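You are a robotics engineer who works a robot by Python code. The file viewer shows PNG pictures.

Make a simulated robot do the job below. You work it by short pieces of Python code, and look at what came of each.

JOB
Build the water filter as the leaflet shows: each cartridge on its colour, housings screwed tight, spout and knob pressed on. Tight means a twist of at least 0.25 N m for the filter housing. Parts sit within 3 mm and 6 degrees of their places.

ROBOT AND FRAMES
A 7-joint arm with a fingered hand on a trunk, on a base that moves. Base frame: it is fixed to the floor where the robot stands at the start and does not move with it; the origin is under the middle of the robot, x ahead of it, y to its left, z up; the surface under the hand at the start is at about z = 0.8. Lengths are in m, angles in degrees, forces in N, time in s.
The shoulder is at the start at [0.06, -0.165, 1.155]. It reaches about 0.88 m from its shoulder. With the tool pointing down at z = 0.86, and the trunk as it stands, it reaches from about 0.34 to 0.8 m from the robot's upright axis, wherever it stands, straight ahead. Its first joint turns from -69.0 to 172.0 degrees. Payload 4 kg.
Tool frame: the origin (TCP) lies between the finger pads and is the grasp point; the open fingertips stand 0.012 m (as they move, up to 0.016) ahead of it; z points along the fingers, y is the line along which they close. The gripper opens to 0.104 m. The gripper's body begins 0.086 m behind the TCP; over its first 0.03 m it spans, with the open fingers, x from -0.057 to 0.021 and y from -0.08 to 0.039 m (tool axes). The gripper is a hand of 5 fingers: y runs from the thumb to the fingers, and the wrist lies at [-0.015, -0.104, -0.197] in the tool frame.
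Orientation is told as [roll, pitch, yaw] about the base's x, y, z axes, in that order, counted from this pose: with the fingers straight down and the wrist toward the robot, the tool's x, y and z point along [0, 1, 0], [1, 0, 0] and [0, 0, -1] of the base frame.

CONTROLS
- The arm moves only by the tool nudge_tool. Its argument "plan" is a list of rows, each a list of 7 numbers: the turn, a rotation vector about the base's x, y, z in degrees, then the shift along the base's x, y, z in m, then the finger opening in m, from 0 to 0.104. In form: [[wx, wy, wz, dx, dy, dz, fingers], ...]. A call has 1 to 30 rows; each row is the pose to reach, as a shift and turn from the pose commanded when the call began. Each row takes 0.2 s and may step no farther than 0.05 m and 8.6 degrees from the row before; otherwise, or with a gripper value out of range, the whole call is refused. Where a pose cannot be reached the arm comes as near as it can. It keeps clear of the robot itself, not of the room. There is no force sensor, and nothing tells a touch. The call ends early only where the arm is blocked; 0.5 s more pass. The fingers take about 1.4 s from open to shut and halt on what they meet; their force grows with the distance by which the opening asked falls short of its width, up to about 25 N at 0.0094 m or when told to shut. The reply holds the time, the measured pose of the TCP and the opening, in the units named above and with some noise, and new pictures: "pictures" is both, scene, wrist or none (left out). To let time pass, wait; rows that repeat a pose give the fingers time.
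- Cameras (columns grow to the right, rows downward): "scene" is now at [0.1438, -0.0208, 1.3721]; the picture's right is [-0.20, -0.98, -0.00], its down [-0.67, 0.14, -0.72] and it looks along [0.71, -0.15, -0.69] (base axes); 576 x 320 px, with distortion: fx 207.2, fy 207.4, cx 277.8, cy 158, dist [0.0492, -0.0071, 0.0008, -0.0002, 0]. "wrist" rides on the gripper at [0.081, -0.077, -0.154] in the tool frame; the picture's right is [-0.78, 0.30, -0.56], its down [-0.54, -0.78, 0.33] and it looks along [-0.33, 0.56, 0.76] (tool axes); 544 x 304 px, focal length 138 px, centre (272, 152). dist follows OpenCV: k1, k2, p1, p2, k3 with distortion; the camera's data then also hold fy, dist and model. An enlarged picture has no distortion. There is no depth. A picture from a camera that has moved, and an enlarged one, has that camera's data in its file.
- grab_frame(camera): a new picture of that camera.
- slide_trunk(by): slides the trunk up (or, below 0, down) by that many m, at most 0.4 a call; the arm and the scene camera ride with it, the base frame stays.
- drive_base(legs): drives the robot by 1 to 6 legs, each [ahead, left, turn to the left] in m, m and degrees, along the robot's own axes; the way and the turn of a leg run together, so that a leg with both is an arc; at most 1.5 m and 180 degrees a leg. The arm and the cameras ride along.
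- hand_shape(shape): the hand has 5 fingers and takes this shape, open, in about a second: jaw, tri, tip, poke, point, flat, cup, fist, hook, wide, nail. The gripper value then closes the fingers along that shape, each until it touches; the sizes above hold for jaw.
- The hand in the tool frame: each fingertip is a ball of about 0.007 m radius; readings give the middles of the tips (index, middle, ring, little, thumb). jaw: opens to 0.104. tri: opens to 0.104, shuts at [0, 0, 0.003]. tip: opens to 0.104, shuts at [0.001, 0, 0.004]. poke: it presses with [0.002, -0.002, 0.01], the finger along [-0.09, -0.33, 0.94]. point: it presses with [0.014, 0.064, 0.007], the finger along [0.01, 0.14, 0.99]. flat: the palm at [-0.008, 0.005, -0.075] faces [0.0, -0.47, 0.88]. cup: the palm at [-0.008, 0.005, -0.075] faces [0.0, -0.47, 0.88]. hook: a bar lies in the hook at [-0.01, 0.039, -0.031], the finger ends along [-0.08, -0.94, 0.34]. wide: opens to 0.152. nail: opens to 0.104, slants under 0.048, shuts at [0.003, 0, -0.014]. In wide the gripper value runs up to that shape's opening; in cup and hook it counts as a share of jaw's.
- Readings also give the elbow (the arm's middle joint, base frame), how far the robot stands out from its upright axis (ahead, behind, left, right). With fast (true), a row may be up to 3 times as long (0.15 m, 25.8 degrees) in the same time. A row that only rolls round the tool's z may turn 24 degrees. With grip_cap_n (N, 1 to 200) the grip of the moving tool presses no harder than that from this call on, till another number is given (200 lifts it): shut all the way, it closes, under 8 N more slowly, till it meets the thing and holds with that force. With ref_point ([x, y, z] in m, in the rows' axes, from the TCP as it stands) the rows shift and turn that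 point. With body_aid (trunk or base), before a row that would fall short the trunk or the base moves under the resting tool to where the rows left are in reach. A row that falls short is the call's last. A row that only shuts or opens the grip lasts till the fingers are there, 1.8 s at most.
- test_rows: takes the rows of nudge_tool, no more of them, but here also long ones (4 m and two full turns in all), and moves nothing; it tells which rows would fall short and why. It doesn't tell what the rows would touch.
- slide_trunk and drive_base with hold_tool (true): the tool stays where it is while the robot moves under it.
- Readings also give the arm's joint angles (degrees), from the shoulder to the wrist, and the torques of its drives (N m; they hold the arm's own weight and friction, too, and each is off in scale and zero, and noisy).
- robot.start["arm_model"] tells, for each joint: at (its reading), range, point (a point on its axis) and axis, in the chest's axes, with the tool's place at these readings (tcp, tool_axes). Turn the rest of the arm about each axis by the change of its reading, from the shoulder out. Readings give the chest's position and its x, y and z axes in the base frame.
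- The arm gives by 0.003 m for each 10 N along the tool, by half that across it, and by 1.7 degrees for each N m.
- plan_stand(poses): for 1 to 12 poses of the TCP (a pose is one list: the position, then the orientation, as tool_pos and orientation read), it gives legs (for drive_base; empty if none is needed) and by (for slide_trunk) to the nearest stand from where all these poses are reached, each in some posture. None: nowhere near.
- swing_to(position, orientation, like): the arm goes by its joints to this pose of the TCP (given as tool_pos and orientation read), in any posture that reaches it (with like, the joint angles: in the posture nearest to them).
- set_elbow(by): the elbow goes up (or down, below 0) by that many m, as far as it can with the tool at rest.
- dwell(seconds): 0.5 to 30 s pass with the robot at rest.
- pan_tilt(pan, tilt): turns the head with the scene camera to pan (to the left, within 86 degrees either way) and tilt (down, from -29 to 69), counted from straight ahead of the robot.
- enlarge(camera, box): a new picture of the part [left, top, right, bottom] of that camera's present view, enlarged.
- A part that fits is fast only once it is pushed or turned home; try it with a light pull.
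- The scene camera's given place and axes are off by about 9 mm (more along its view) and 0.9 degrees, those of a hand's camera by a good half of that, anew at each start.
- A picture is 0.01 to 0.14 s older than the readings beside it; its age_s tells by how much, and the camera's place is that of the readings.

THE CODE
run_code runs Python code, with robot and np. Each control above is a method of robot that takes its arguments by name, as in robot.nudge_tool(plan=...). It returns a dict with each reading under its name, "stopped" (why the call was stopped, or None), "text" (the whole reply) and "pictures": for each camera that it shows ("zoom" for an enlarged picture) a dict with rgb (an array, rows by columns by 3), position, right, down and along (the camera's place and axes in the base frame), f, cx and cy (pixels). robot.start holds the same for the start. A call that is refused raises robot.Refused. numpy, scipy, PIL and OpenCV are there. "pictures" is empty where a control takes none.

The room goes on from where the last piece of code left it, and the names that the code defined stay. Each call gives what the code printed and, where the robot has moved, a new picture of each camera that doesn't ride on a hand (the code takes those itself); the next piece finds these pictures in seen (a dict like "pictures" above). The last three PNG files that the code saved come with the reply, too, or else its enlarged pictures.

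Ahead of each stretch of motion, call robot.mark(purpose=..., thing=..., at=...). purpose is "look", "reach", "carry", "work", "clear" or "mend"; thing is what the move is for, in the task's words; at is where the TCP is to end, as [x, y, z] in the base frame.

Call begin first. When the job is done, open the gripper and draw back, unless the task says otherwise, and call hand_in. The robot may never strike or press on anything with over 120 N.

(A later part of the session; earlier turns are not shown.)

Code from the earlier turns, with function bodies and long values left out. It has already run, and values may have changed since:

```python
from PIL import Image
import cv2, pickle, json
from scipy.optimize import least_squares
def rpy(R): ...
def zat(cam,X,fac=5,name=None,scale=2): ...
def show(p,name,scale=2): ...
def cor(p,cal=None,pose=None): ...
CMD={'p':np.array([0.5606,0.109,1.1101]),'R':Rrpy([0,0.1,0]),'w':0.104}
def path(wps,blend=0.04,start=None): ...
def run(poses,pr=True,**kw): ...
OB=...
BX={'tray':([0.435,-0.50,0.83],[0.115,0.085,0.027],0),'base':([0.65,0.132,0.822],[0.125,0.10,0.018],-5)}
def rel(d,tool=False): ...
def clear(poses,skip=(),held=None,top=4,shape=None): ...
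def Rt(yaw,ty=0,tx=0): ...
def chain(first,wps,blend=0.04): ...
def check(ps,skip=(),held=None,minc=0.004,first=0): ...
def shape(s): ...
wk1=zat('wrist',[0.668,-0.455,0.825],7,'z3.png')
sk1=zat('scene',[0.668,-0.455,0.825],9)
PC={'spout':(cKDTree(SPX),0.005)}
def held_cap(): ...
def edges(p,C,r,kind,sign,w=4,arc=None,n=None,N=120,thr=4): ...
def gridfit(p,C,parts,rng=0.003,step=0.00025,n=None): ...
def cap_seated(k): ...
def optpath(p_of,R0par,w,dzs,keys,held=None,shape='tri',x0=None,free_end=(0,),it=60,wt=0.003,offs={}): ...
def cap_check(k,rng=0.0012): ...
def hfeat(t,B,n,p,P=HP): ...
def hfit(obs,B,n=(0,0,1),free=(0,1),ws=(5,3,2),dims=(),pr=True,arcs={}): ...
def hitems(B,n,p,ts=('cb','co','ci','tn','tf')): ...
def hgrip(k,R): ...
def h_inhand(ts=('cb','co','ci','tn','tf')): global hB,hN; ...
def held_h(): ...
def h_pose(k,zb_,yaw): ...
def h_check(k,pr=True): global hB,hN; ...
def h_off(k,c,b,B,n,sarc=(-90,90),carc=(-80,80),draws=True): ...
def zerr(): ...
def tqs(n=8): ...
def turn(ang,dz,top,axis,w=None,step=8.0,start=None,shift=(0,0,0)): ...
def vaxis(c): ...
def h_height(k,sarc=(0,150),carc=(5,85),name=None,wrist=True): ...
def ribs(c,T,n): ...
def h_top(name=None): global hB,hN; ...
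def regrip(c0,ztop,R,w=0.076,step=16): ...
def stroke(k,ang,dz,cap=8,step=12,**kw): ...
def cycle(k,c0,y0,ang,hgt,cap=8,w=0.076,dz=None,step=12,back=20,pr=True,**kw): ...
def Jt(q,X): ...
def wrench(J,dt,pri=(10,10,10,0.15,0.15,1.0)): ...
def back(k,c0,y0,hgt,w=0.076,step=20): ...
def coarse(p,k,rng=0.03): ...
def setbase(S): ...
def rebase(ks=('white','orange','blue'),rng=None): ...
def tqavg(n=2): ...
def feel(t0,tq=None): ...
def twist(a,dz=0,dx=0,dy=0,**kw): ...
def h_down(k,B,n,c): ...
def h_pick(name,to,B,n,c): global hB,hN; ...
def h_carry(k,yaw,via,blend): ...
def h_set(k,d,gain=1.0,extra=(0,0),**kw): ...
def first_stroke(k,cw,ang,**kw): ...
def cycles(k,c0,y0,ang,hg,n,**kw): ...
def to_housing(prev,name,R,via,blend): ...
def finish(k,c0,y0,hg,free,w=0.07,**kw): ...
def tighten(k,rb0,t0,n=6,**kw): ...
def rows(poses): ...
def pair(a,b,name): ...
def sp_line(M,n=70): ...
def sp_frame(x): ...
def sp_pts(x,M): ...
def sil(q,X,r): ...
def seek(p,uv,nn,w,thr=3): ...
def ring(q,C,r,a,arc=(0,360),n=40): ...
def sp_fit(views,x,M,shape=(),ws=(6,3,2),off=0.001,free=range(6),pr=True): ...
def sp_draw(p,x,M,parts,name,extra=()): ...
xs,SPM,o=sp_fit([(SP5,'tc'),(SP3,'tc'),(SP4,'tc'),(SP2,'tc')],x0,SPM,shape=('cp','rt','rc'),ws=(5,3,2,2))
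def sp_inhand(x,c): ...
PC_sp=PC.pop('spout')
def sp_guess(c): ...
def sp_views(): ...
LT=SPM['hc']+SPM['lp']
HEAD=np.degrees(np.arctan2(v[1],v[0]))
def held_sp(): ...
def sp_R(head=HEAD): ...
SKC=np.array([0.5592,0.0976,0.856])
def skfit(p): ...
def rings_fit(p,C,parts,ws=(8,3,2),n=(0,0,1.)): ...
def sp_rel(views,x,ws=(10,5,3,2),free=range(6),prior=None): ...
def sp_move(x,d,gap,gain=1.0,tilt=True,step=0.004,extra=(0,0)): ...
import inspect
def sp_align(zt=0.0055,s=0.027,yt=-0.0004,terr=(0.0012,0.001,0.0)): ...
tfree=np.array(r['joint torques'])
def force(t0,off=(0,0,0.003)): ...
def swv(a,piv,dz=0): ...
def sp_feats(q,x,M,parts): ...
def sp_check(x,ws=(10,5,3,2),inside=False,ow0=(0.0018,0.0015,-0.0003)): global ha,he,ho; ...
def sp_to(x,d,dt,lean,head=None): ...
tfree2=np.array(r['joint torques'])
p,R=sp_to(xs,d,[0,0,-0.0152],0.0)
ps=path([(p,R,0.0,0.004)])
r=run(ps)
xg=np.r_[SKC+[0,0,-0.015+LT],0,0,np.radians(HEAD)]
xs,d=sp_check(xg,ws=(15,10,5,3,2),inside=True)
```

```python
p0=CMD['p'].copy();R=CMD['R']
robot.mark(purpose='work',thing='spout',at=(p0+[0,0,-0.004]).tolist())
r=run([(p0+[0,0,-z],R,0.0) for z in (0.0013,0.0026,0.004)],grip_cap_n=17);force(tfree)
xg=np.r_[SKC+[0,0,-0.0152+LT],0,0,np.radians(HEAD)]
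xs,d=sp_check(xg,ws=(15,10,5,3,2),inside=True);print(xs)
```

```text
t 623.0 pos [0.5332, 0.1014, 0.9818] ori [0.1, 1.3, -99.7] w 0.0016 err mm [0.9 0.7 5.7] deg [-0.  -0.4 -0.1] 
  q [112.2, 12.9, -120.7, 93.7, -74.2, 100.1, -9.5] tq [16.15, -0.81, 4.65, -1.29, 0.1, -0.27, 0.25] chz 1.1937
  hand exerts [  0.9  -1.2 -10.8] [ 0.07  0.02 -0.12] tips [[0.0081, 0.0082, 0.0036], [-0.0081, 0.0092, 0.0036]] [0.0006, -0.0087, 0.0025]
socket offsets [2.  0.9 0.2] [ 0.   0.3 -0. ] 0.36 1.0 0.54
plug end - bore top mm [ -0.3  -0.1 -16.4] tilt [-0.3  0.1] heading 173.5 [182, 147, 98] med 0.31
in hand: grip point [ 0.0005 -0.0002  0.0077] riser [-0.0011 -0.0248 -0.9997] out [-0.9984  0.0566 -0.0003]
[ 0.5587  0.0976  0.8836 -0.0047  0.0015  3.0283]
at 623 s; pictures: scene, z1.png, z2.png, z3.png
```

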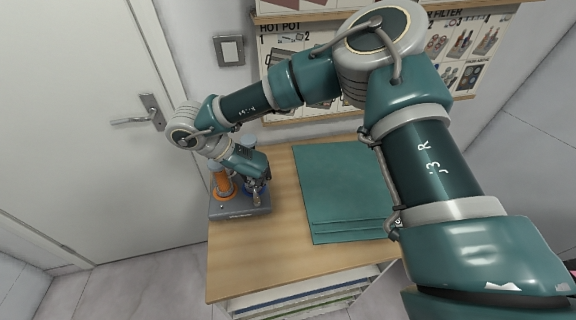

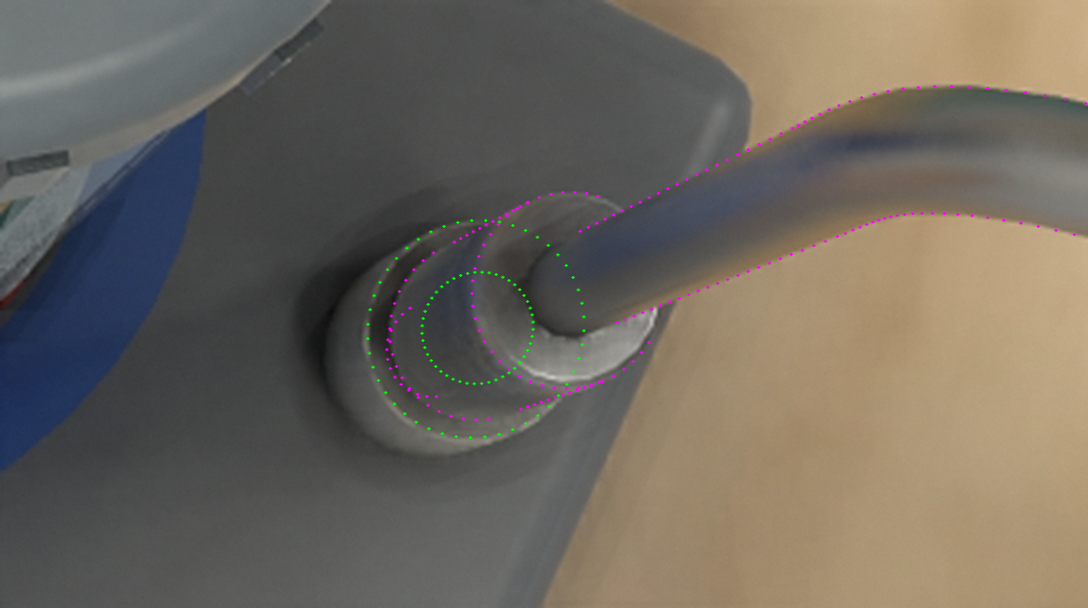

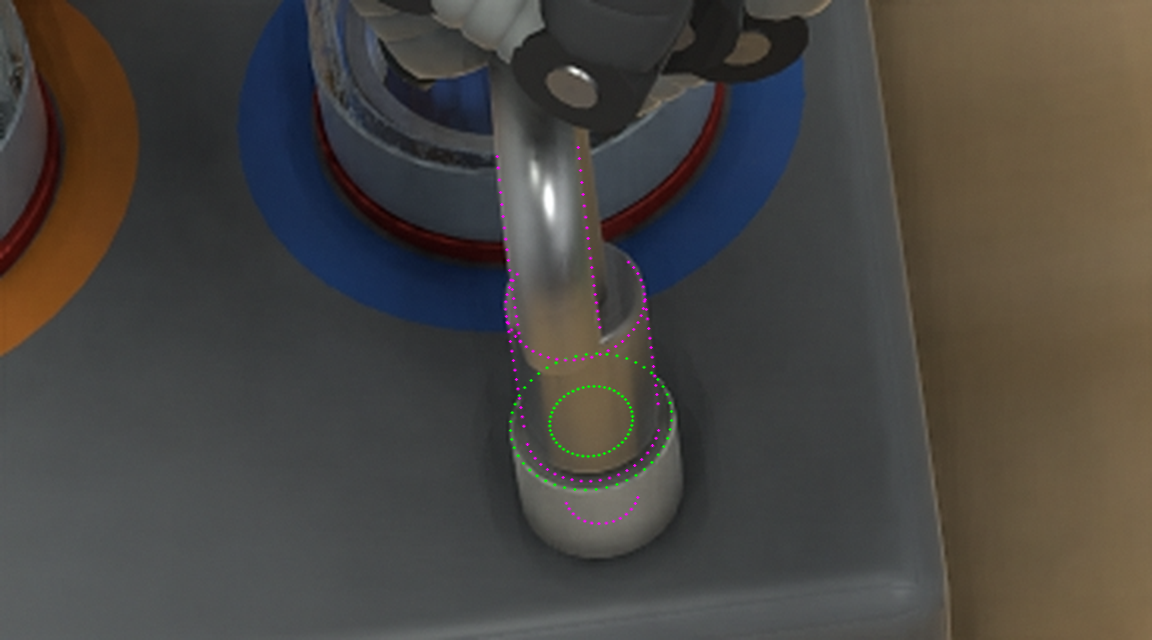

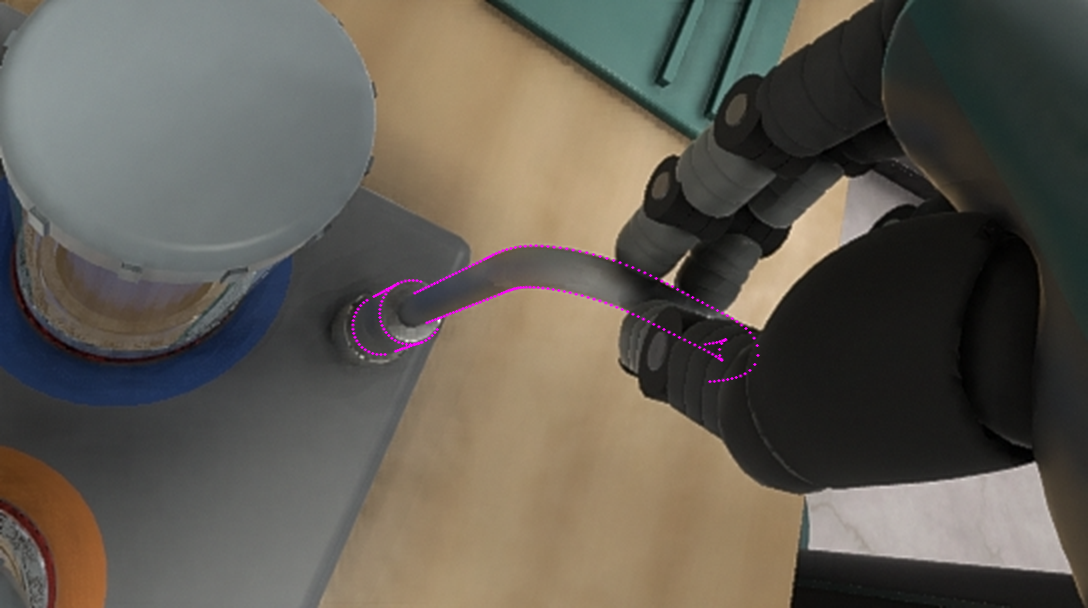

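```python
p0=CMD['p'].copy();R=CMD['R']
robot.mark(purpose='work',thing='spout',at=(p0+[0,0,0.0]).tolist())
r=run([(p0+[0,0,0.003],R,0.009),(p0+[0,0,0.002],R,0.015),(p0,R,0.015)]);tfree=np.array(r['joint torques']);print(r['fingertips'])
xg=np.r_[SKC+[0,0,-0.0152+LT],0,0,np.radians(173.5)]
xs,d=sp_check(xg,ws=(10,5,3,2),inside=True);print(xs)
b4=zat('scene',SKC+[0,0,0.003],24,'z1.png')
```

```text
t 624.1 pos [0.5329, 0.1035, 0.9776] ori [0.0, 1.3, -99.7] w 0.0151 err mm [0.6 2.8 1.5] deg [ 0.  -0.4 -0.1] 
  q [111.9, 12.8, -120.9, 93.9, -74.3, 99.9, -9.1] tq [20.44, -0.62, 6.8, -1.71, -0.07, 0.61, 0.21] chz 1.1933
[[0.0079, 0.0154, 0.0037], [-0.0074, 0.0163, 0.0035], [-0.0253, -0.0079, -0.0618], [-0.0375, -0.0065, -0.0666], [0.0006, -0.0154, 0.0027]]
socket offsets [ 1.6  2.7 -0.5] [ 0.   0.3 -0. ] 0.41 1.0 0.51
plug end - bore top mm [  0.1  -0.  -15.2] tilt [ 0. -0.] heading 173.6 [197, 141, 99] med 0.32
in hand: grip point [ 0.0015 -0.0002  0.002 ] riser [ 0.0006 -0.0252 -0.9997] out [-0.9984  0.0565 -0.002 ]
[ 0.5593  0.0975  0.8848  0.0005 -0.      3.0295]
at 624 s; pictures: scene, z2.png, z3.png, z1.png
```

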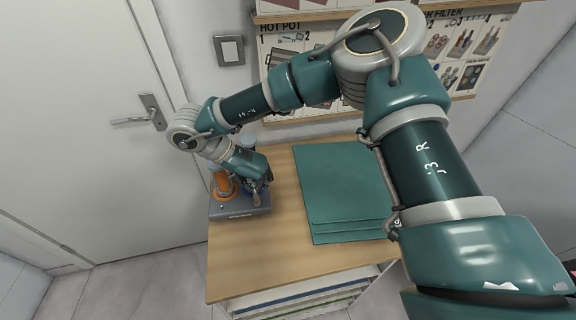

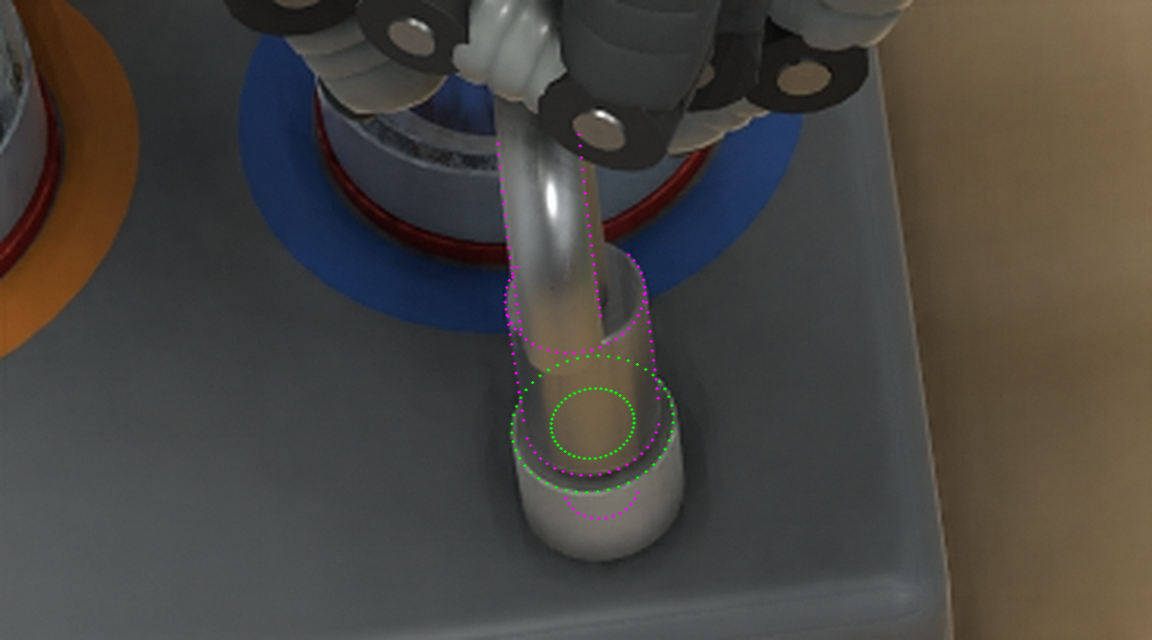

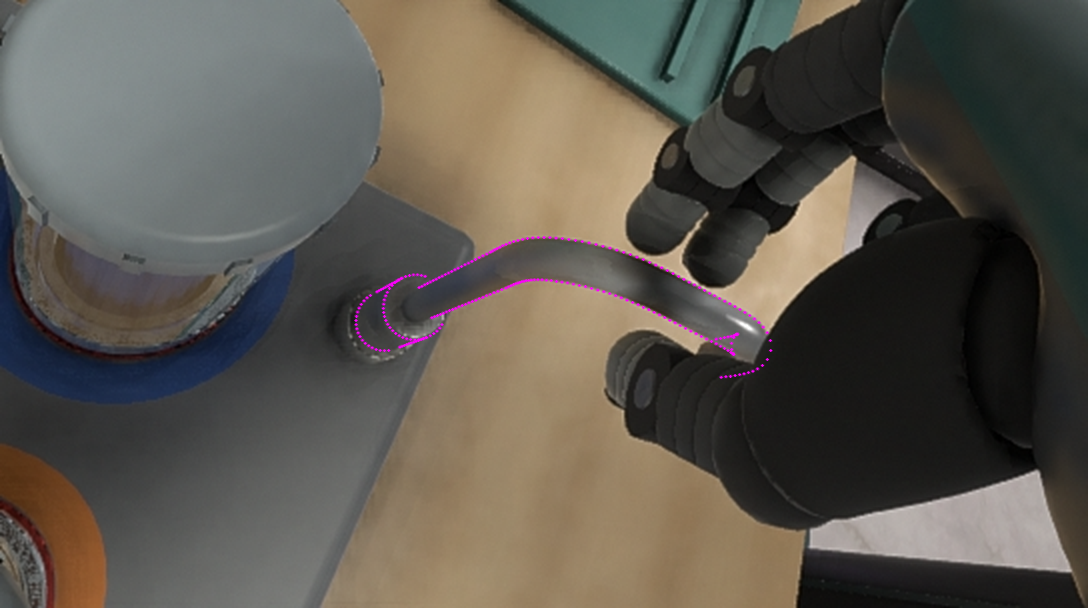

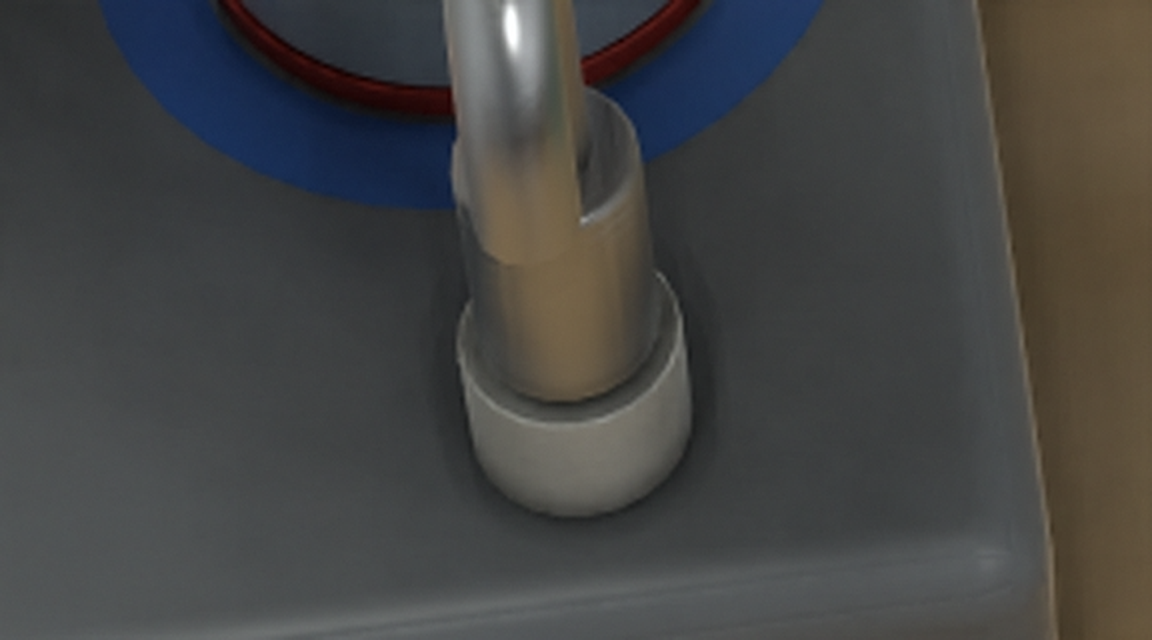

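```python
p0=CMD['p'].copy();R=CMD['R']
robot.mark(purpose='work',thing='spout',at=(p0+[0,0,0.002]).tolist())
r=run([(p0,R,0.0),(p0+[0,0,0.001],R,0.0),(p0+[0,0,0.002],R,0.0)],grip_cap_n=4);force(tfree)
xs,d=sp_check(xs,ws=(10,5,3,2),inside=True);print(xs)
b4=zat('scene',SKC+[0,0,0.003],24,'z1.png')
```

```text
t 625.7 pos [0.5347, 0.1022, 0.9766] ori [-0.1, 1.3, -99.7] w 0.0049 err mm [ 2.4  1.5 -1.5] deg [ 0.  -0.3 -0.1] 
  q [111.9, 12.8, -120.8, 93.8, -74.3, 100.0, -9.2] tq [22.5, -1.7, 8.28, -3.0, -0.28, 0.85, 0.29] chz 1.1933
  hand exerts [0.8 1.6 5.2] [-0.06  0.03 -0.05] tips [[0.0087, 0.0088, 0.0033], [-0.0093, 0.0108, 0.0034]] [0.0001, -0.0112, 0.0029]
socket offsets [ 1.5  1.6 -0. ] [0.  0.3 0. ] 0.37 1.0 0.45
plug end - bore top mm [ -0.2  -0.1 -16.2] tilt [0.3 0. ] heading 173.6 [195, 145, 96] med 0.33
in hand: grip point [ 0.0014 -0.0008  0.0025] riser [ 0.0028 -0.0256 -0.9997] out [-0.9982  0.0594 -0.0043]
[0.5592 0.0975 0.8838 0.0044 0.0008 3.0305]
at 626 s; pictures: scene, z2.png, z3.png, z1.png
```

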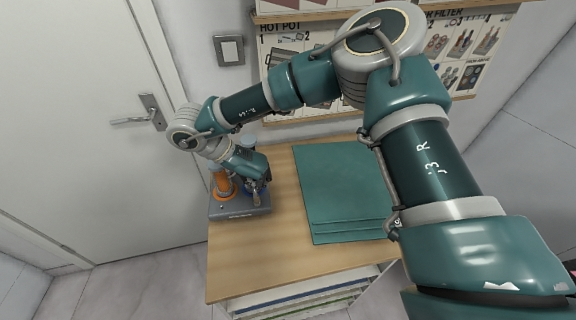

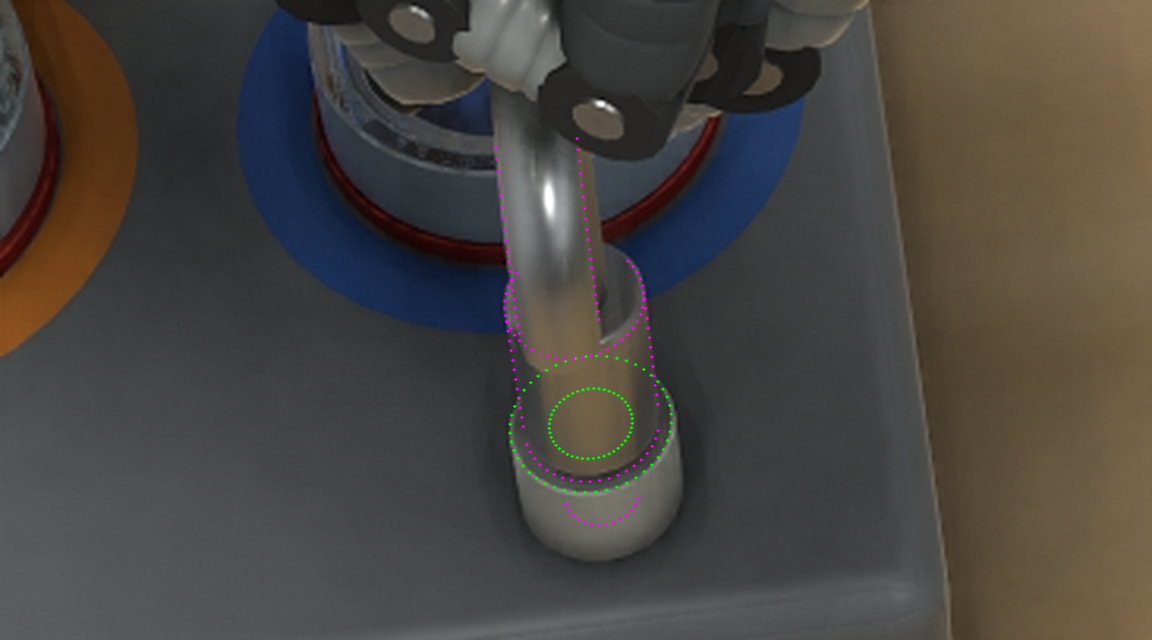

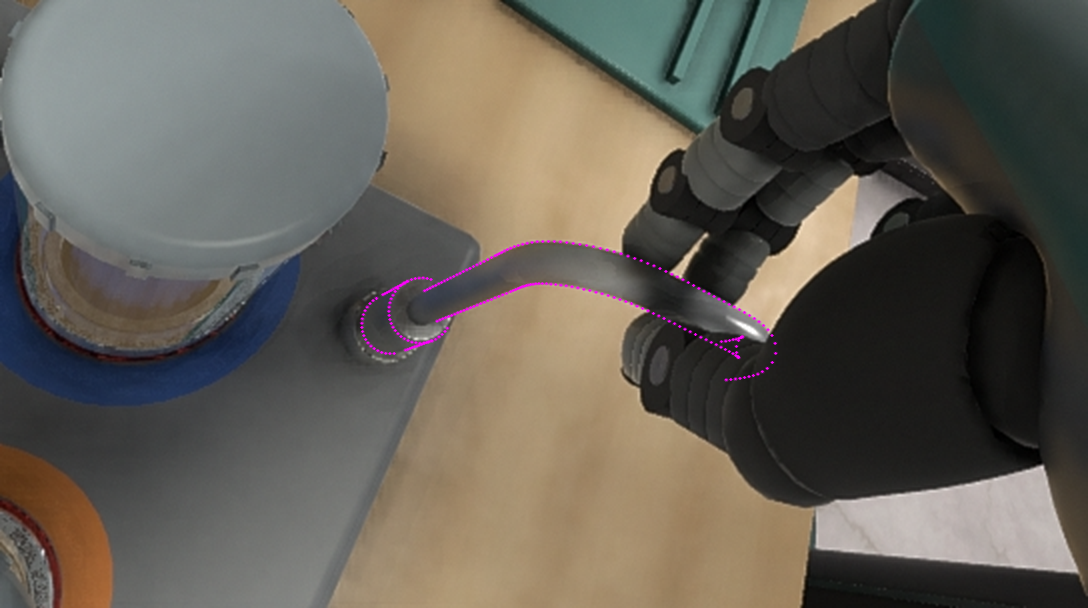

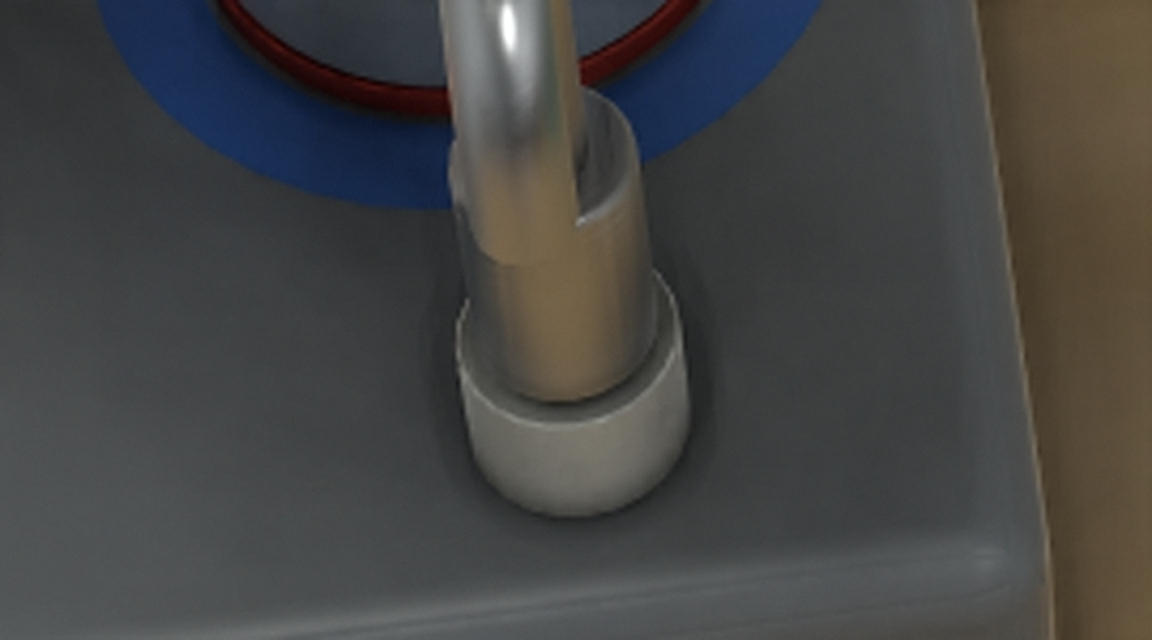

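```python
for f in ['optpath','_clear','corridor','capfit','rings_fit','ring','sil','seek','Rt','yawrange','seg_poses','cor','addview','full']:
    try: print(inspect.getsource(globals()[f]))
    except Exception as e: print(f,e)
print({k:v for k,v in OB.items() if k in('knob','knobpin','h_orange','spoutsock')});print(list(OB),list(BX),list(PC));print(type(PC_sp),np.shape(PC_sp[0]) if isinstance(PC_sp,tuple) else np.shape(PC_sp))
PINC=np.array([0.572,0.206,0.8545])
pw=zat('wrist',PINC-[0,0,0.007],14,'z1.png');pb=zat('scene',PINC-[0,0,0.007],24,'z2.png')
```

```text
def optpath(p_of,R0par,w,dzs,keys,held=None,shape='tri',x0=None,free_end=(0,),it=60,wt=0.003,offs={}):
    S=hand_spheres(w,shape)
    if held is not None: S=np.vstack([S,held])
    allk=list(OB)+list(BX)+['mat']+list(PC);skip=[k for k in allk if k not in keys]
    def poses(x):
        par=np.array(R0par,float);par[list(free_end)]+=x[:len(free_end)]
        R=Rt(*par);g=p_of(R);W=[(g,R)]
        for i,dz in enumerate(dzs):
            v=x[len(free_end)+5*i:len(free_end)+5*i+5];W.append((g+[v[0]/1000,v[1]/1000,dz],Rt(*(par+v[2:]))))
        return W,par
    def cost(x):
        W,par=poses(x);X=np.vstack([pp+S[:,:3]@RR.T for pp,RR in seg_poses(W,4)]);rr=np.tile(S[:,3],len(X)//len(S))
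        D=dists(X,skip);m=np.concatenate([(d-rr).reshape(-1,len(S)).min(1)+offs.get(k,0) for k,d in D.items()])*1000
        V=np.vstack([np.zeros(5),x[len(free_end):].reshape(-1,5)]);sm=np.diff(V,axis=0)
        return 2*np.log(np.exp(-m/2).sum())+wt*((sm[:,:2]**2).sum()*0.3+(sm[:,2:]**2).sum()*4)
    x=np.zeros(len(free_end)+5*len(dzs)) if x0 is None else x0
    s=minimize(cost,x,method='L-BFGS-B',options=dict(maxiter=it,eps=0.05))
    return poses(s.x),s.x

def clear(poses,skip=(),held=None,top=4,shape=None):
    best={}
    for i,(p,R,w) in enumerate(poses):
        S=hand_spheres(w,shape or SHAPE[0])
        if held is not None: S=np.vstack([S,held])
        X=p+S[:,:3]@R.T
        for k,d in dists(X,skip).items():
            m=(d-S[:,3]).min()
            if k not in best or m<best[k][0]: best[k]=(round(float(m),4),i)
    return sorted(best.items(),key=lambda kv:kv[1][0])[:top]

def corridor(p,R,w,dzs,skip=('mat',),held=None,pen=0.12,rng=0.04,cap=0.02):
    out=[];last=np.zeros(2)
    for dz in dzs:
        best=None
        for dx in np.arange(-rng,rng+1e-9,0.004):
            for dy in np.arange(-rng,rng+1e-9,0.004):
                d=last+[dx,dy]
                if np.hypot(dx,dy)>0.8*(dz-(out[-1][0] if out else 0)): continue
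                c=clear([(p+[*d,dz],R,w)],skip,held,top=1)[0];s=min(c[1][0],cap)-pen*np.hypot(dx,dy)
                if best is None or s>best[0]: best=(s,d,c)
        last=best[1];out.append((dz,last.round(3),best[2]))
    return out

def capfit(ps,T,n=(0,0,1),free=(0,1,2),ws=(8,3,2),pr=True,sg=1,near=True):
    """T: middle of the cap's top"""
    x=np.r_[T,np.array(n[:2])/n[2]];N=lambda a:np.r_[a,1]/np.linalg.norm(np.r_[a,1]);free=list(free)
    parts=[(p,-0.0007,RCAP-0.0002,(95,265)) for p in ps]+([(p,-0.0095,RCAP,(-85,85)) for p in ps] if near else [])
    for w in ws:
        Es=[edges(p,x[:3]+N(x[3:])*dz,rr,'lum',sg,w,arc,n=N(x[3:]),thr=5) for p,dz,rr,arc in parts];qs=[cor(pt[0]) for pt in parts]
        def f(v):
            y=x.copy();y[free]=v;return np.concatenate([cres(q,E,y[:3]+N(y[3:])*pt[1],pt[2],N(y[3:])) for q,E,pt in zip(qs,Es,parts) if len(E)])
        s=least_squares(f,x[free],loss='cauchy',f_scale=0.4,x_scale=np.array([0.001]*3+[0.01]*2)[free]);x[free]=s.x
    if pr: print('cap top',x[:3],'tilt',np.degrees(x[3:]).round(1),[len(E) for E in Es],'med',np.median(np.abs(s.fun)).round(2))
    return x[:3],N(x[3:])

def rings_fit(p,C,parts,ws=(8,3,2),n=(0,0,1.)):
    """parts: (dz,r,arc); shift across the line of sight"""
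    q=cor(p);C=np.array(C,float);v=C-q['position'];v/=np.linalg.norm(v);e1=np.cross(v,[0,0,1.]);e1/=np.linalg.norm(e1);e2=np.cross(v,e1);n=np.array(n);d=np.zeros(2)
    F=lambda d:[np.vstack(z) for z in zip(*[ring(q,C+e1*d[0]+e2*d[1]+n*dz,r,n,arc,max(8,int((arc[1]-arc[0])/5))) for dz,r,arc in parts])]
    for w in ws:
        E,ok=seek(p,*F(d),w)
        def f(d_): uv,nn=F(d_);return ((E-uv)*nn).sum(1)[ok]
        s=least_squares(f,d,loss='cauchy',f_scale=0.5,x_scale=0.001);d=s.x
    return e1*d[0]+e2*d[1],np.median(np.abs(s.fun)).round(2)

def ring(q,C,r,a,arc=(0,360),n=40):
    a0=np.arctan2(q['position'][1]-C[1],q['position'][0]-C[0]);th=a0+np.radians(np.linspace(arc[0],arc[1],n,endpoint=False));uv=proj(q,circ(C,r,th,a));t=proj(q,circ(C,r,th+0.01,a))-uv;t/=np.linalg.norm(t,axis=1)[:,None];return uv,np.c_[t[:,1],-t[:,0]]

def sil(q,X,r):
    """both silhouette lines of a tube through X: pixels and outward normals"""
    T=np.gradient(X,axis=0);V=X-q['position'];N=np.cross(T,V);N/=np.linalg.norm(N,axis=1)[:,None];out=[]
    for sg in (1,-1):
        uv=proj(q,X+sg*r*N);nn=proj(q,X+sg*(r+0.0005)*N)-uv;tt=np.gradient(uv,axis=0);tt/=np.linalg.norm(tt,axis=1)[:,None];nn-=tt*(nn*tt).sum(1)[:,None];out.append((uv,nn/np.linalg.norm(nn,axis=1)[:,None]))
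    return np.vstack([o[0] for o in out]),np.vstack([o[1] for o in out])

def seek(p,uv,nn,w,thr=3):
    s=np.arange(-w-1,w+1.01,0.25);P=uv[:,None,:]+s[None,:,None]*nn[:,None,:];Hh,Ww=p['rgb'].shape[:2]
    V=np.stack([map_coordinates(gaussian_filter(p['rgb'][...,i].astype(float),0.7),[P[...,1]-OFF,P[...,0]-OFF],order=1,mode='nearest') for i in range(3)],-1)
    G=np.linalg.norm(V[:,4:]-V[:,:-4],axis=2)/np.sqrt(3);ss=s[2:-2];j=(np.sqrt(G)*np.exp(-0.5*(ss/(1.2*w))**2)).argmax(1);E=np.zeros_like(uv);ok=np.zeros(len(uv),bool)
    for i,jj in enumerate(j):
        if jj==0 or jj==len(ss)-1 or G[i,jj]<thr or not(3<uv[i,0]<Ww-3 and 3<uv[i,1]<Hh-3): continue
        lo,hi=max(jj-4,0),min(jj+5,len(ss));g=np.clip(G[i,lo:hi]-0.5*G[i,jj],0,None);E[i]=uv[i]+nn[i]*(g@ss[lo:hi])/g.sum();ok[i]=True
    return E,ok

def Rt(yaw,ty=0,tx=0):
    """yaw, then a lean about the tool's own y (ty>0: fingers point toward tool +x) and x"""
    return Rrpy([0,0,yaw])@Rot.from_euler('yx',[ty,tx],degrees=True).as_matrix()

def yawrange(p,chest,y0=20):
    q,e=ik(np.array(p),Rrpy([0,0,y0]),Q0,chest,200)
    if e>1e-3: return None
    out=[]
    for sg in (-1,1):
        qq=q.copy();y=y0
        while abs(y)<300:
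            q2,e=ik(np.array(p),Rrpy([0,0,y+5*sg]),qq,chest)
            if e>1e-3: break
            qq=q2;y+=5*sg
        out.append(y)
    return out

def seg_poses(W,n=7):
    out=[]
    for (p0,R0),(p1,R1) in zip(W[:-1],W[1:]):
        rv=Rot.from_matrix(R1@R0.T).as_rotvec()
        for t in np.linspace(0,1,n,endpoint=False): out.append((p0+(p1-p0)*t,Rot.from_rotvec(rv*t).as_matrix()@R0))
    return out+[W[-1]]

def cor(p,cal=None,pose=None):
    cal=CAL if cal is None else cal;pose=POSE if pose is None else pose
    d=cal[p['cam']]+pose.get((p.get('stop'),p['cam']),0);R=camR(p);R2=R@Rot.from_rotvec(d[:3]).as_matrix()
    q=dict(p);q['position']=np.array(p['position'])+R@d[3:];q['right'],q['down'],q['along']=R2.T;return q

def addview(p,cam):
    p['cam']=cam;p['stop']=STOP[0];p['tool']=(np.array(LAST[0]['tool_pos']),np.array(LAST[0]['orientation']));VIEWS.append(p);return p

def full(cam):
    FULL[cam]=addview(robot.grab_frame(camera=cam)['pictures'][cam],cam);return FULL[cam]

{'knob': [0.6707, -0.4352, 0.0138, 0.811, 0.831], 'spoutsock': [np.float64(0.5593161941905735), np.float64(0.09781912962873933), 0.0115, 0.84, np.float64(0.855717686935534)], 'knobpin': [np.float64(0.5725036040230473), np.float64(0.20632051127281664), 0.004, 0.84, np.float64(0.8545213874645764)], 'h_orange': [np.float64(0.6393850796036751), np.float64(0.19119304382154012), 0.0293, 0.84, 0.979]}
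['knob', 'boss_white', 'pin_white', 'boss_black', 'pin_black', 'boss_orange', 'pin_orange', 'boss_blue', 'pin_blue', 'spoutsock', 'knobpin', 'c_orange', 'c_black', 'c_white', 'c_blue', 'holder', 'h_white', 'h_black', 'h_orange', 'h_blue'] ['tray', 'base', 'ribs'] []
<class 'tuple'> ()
at 626 s; pictures: z1.png, z2.png
```

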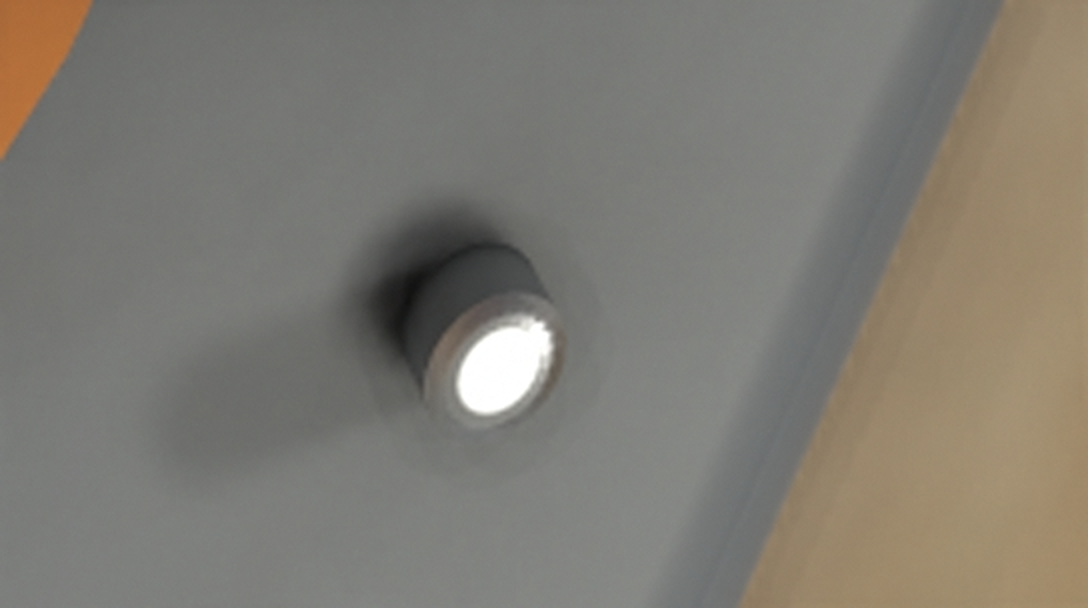

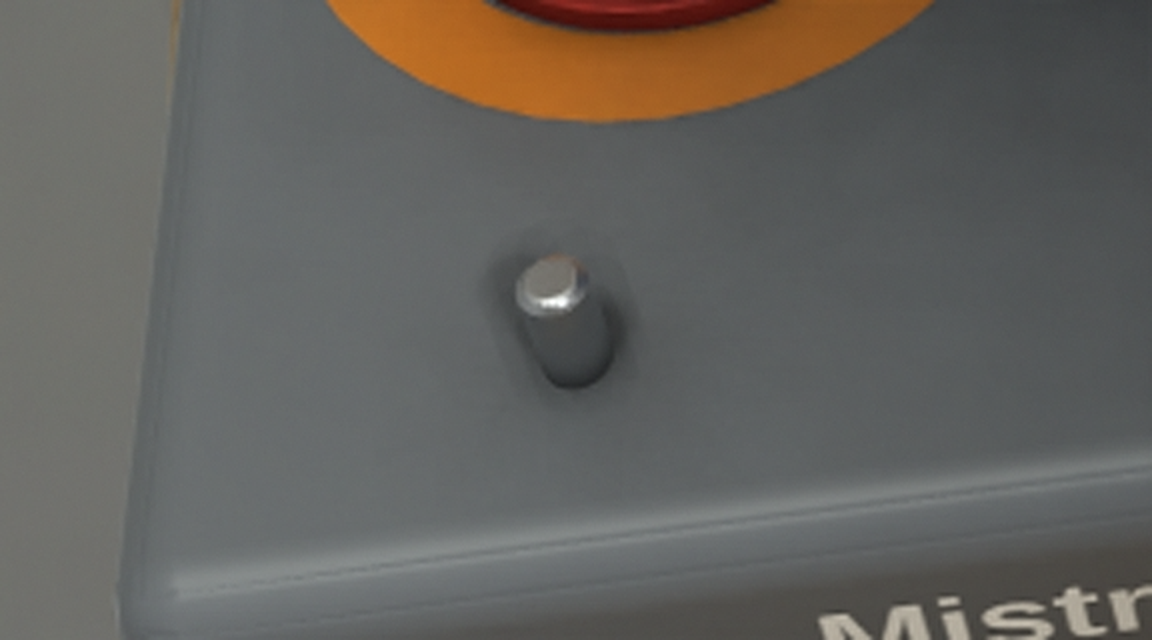

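```python
def pin_feats(q,v):
    x,y,r,zt=v;C=np.array([x,y,0.840]);up=np.array([0,0,1.])
    o=[ring(q,C,r,up,(-75,75),16),ring(q,np.array([x,y,zt-0.0008]),r,up,(100,260),16),sil(q,C+up*np.linspace(0.002,zt-0.842,8)[:,None],r)]
    return np.vstack([a[0] for a in o]),np.vstack([a[1] for a in o])
def pinfit(p,v,free,ws=(12,6,3,2)):
    v=np.array(v,float);q=cor(p)
    for w in ws:
        E,ok=seek(p,*pin_feats(q,v),w,thr=2)
        def f(u):
            y=v.copy();y[free]=u;uv,nn=pin_feats(q,y);return ((E-uv)*nn).sum(1)[ok]
        s=least_squares(f,v[free],loss='cauchy',f_scale=0.5,x_scale=0.001);v[free]=s.x
    print(v.round(5),ok.sum(),np.median(np.abs(s.fun)).round(2));return v
def dots(p,uv,name,col=(255,0,255)):
    show(p,name);im=np.array(Image.open(name))
    for u_ in uv*2-0.5: cv2.circle(im,(int(u_[0]*16),int(u_[1]*16)),14,col,-1,cv2.LINE_AA,4)
    Image.fromarray(im).save(name)
vb=pinfit(pb,[0.5725,0.2063,0.003,0.8545],[0,1,2,3],ws=(8,5,3,2));vw=pinfit(pw,vb+[0.0015,0.0016,0,0],[0,1,2],ws=(14,8,4,2))
dots(pb,pin_feats(cor(pb),vb)[0],'z2.png');dots(pw,pin_feats(cor(pw),vw)[0],'z1.png')
```

```text
[0.573  0.2067 0.0035 0.8535] 44 0.18
[0.5747 0.2075 0.0029 0.8535] 46 0.49
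at 626 s; pictures: z2.png, z1.png
```

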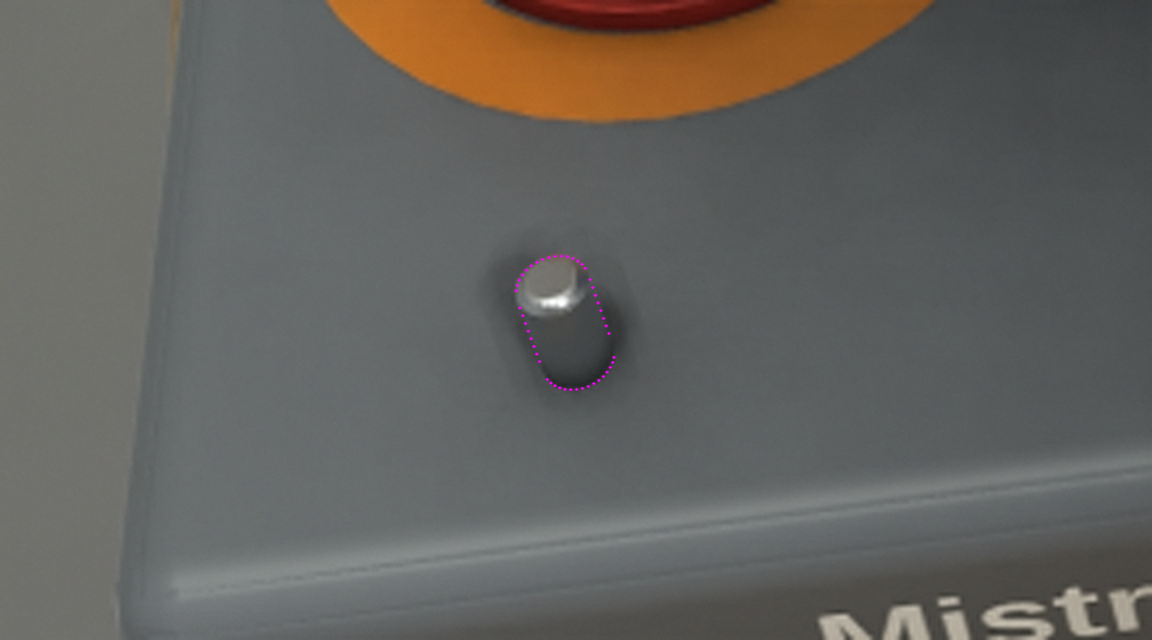

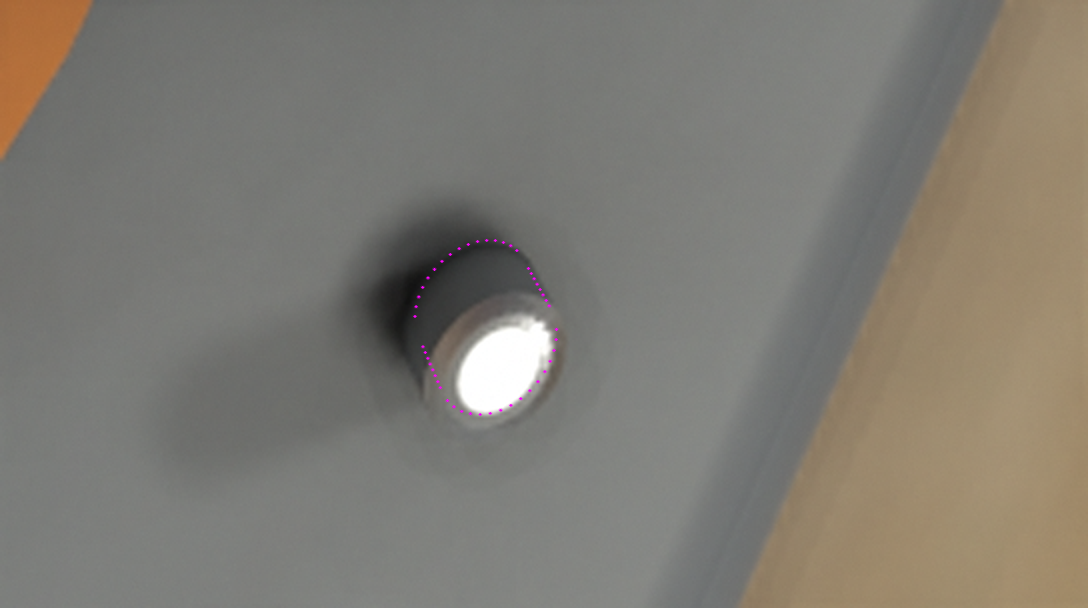

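```python
from scipy.spatial import cKDTree
XS=np.r_[SKC+[0,0,-0.0152+LT],0,0,np.radians(173.6)]
Psp=sp_pts(XS,SPM);PC['spout']=(cKDTree(Psp),0.0046);OB['spoutcollar']=[SKC[0],SKC[1],0.009,0.856,0.885]
PIN=np.array([0.573,0.2067,0.854]);OB['knobpin']=[PIN[0],PIN[1],0.0035,0.84,0.854]
KN=np.array([0.6707,-0.4352,0.830])
sk=('knob','knobpin','base','mat')
for yaw in (-30,-50,-70,-85,-100,-115):
    for ty,tx in ((0,0),(10,0),(20,0),(0,10),(0,-10),(10,10)):
        R=Rt(yaw,ty,tx);g=np.r_[PIN[:2],0.853]-R@[0,-0.002,0.004]
        c=clear([(g+[0,0,dz],R,0.04) for dz in (0,0.01,0.02,0.04,0.07,0.1,0.13)],sk,top=3)
        print(yaw,ty,tx,c)
```

```text
-30 0 0 [('h_orange', (-0.0094, 4)), ('c_orange', (0.0019, 3)), ('boss_orange', (0.0067, 0))]
-30 10 0 [('h_orange', (-0.0061, 0)), ('c_orange', (0.0052, 0)), ('boss_orange', (0.007, 0))]
-30 20 0 [('h_orange', (-0.0015, 4)), ('boss_orange', (0.0071, 0)), ('c_orange', (0.0098, 3))]
-30 0 10 [('h_orange', (-0.0156, 4)), ('c_orange', (-0.0043, 4)), ('boss_orange', (0.0038, 0))]
-30 0 -10 [('h_orange', (-0.002, 0)), ('boss_orange', (0.0074, 0)), ('c_orange', (0.0093, 0))]
-30 10 10 [('h_orange', (-0.0116, 4)), ('c_orange', (-0.0003, 4)), ('boss_orange', (0.0053, 0))]
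-50 0 0 [('h_orange', (-0.0033, 4)), ('c_orange', (0.008, 3)), ('boss_orange', (0.0095, 0))]
-50 10 0 [('h_orange', (0.0033, 0)), ('boss_orange', (0.0098, 0)), ('c_orange', (0.0146, 0))]
-50 20 0 [('h_orange', (0.0048, 0)), ('boss_orange', (0.0101, 0)), ('c_orange', (0.0161, 0))]
-50 0 10 [('h_orange', (-0.0061, 0)), ('c_orange', (0.0052, 0)), ('boss_orange', (0.0073, 0))]
-50 0 -10 [('h_orange', (0.0011, 4)), ('boss_orange', (0.01, 0)), ('c_orange', (0.0124, 3))]
-50 10 10 [('h_orange', (0.001, 4)), ('boss_orange', (0.0099, 0)), ('c_orange', (0.0123, 4))]
-70 0 0 [('h_orange', (0.0083, 4)), ('boss_orange', (0.0171, 0)), ('c_orange', (0.0196, 3))]
-70 10 0 [('h_orange', (0.012, 5)), ('boss_orange', (0.0173, 0)), ('c_orange', (0.0233, 5))]
-70 20 0 [('h_orange', (0.0124, 5)), ('boss_orange', (0.0177, 0)), ('c_orange', (0.0237, 5))]
-70 0 10 [('h_orange', (0.0064, 2)), ('boss_orange', (0.0158, 0)), ('c_orange', (0.0177, 1))]
-70 0 -10 [('h_orange', (0.009, 4)), ('boss_orange', (0.0172, 0)), ('c_orange', (0.0203, 3))]
-70 10 10 [('h_orange', (0.012, 0)), ('boss_orange', (0.0173, 0)), ('c_orange', (0.0233, 0))]
-85 0 0 [('h_orange', (0.0141, 2)), ('boss_orange', (0.0244, 0)), ('c_orange', (0.0254, 1))]
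-85 10 0 [('h_orange', (0.0192, 0)), ('boss_orange', (0.0245, 0)), ('c_orange', (0.0305, 0))]
-85 20 0 [('h_orange', (0.0196, 0)), ('boss_orange', (0.0249, 0)), ('c_orange', (0.0309, 0))]
-85 0 10 [('h_orange', (0.014, 2)), ('boss_orange', (0.0238, 0)), ('c_orange', (0.0253, 0))]
-85 0 -10 [('h_orange', (0.016, 3)), ('boss_orange', (0.0243, 0)), ('c_orange', (0.0273, 3))]
-85 10 10 [('h_orange', (0.0192, 0)), ('boss_orange', (0.0245, 0)), ('c_orange', (0.0305, 0))]
-100 0 0 [('h_orange', (0.0173, 2)), ('c_orange', (0.0286, 0)), ('boss_orange', (0.0321, 0))]
-100 10 0 [('h_orange', (0.0269, 5)), ('boss_orange', (0.0322, 0)), ('c_orange', (0.0382, 5))]
-100 20 0 [('h_orange', (0.0273, 5)), ('boss_orange', (0.0326, 0)), ('c_orange', (0.0386, 5))]
-100 0 10 [('h_orange', (0.0158, 0)), ('c_orange', (0.0272, 0)), ('boss_orange', (0.0319, 1))]
-100 0 -10 [('h_orange', (0.0173, 0)), ('c_orange', (0.0286, 0)), ('boss_orange', (0.0319, 0))]
-100 10 10 [('h_orange', (0.0268, 0)), ('boss_orange', (0.0321, 0)), ('c_orange', (0.0381, 0))]
-115 0 0 [('h_orange', (0.0144, 0)), ('c_orange', (0.0258, 0)), ('boss_orange', (0.0348, 0))]
-115 10 0 [('h_orange', (0.0297, 5)), ('boss_orange', (0.035, 0)), ('c_orange', (0.041, 5))]
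-115 20 0 [('h_orange', (0.0299, 5)), ('boss_orange', (0.0352, 0)), ('c_orange', (0.0412, 5))]
-115 0 10 [('h_orange', (0.0169, 0)), ('c_orange', (0.0288, 0)), ('boss_orange', (0.0348, 0))]
-115 0 -10 [('h_orange', (0.0159, 0)), ('c_orange', (0.0272, 0)), ('boss_orange', (0.0348, 0))]
-115 10 10 [('h_orange', (0.0296, 0)), ('boss_orange', (0.0349, 0)), ('c_orange', (0.0409, 0))]
at 626 s; pictures: none, as the robot has not moved
```

```python
kw=zat('wrist',KN-[0,0,0.01],14,'z1.png')
show(wk1,'z2.png');show(sk1,'z3.png')
```

```text
at 626 s; pictures: z1.png, z2.png, z3.png
```

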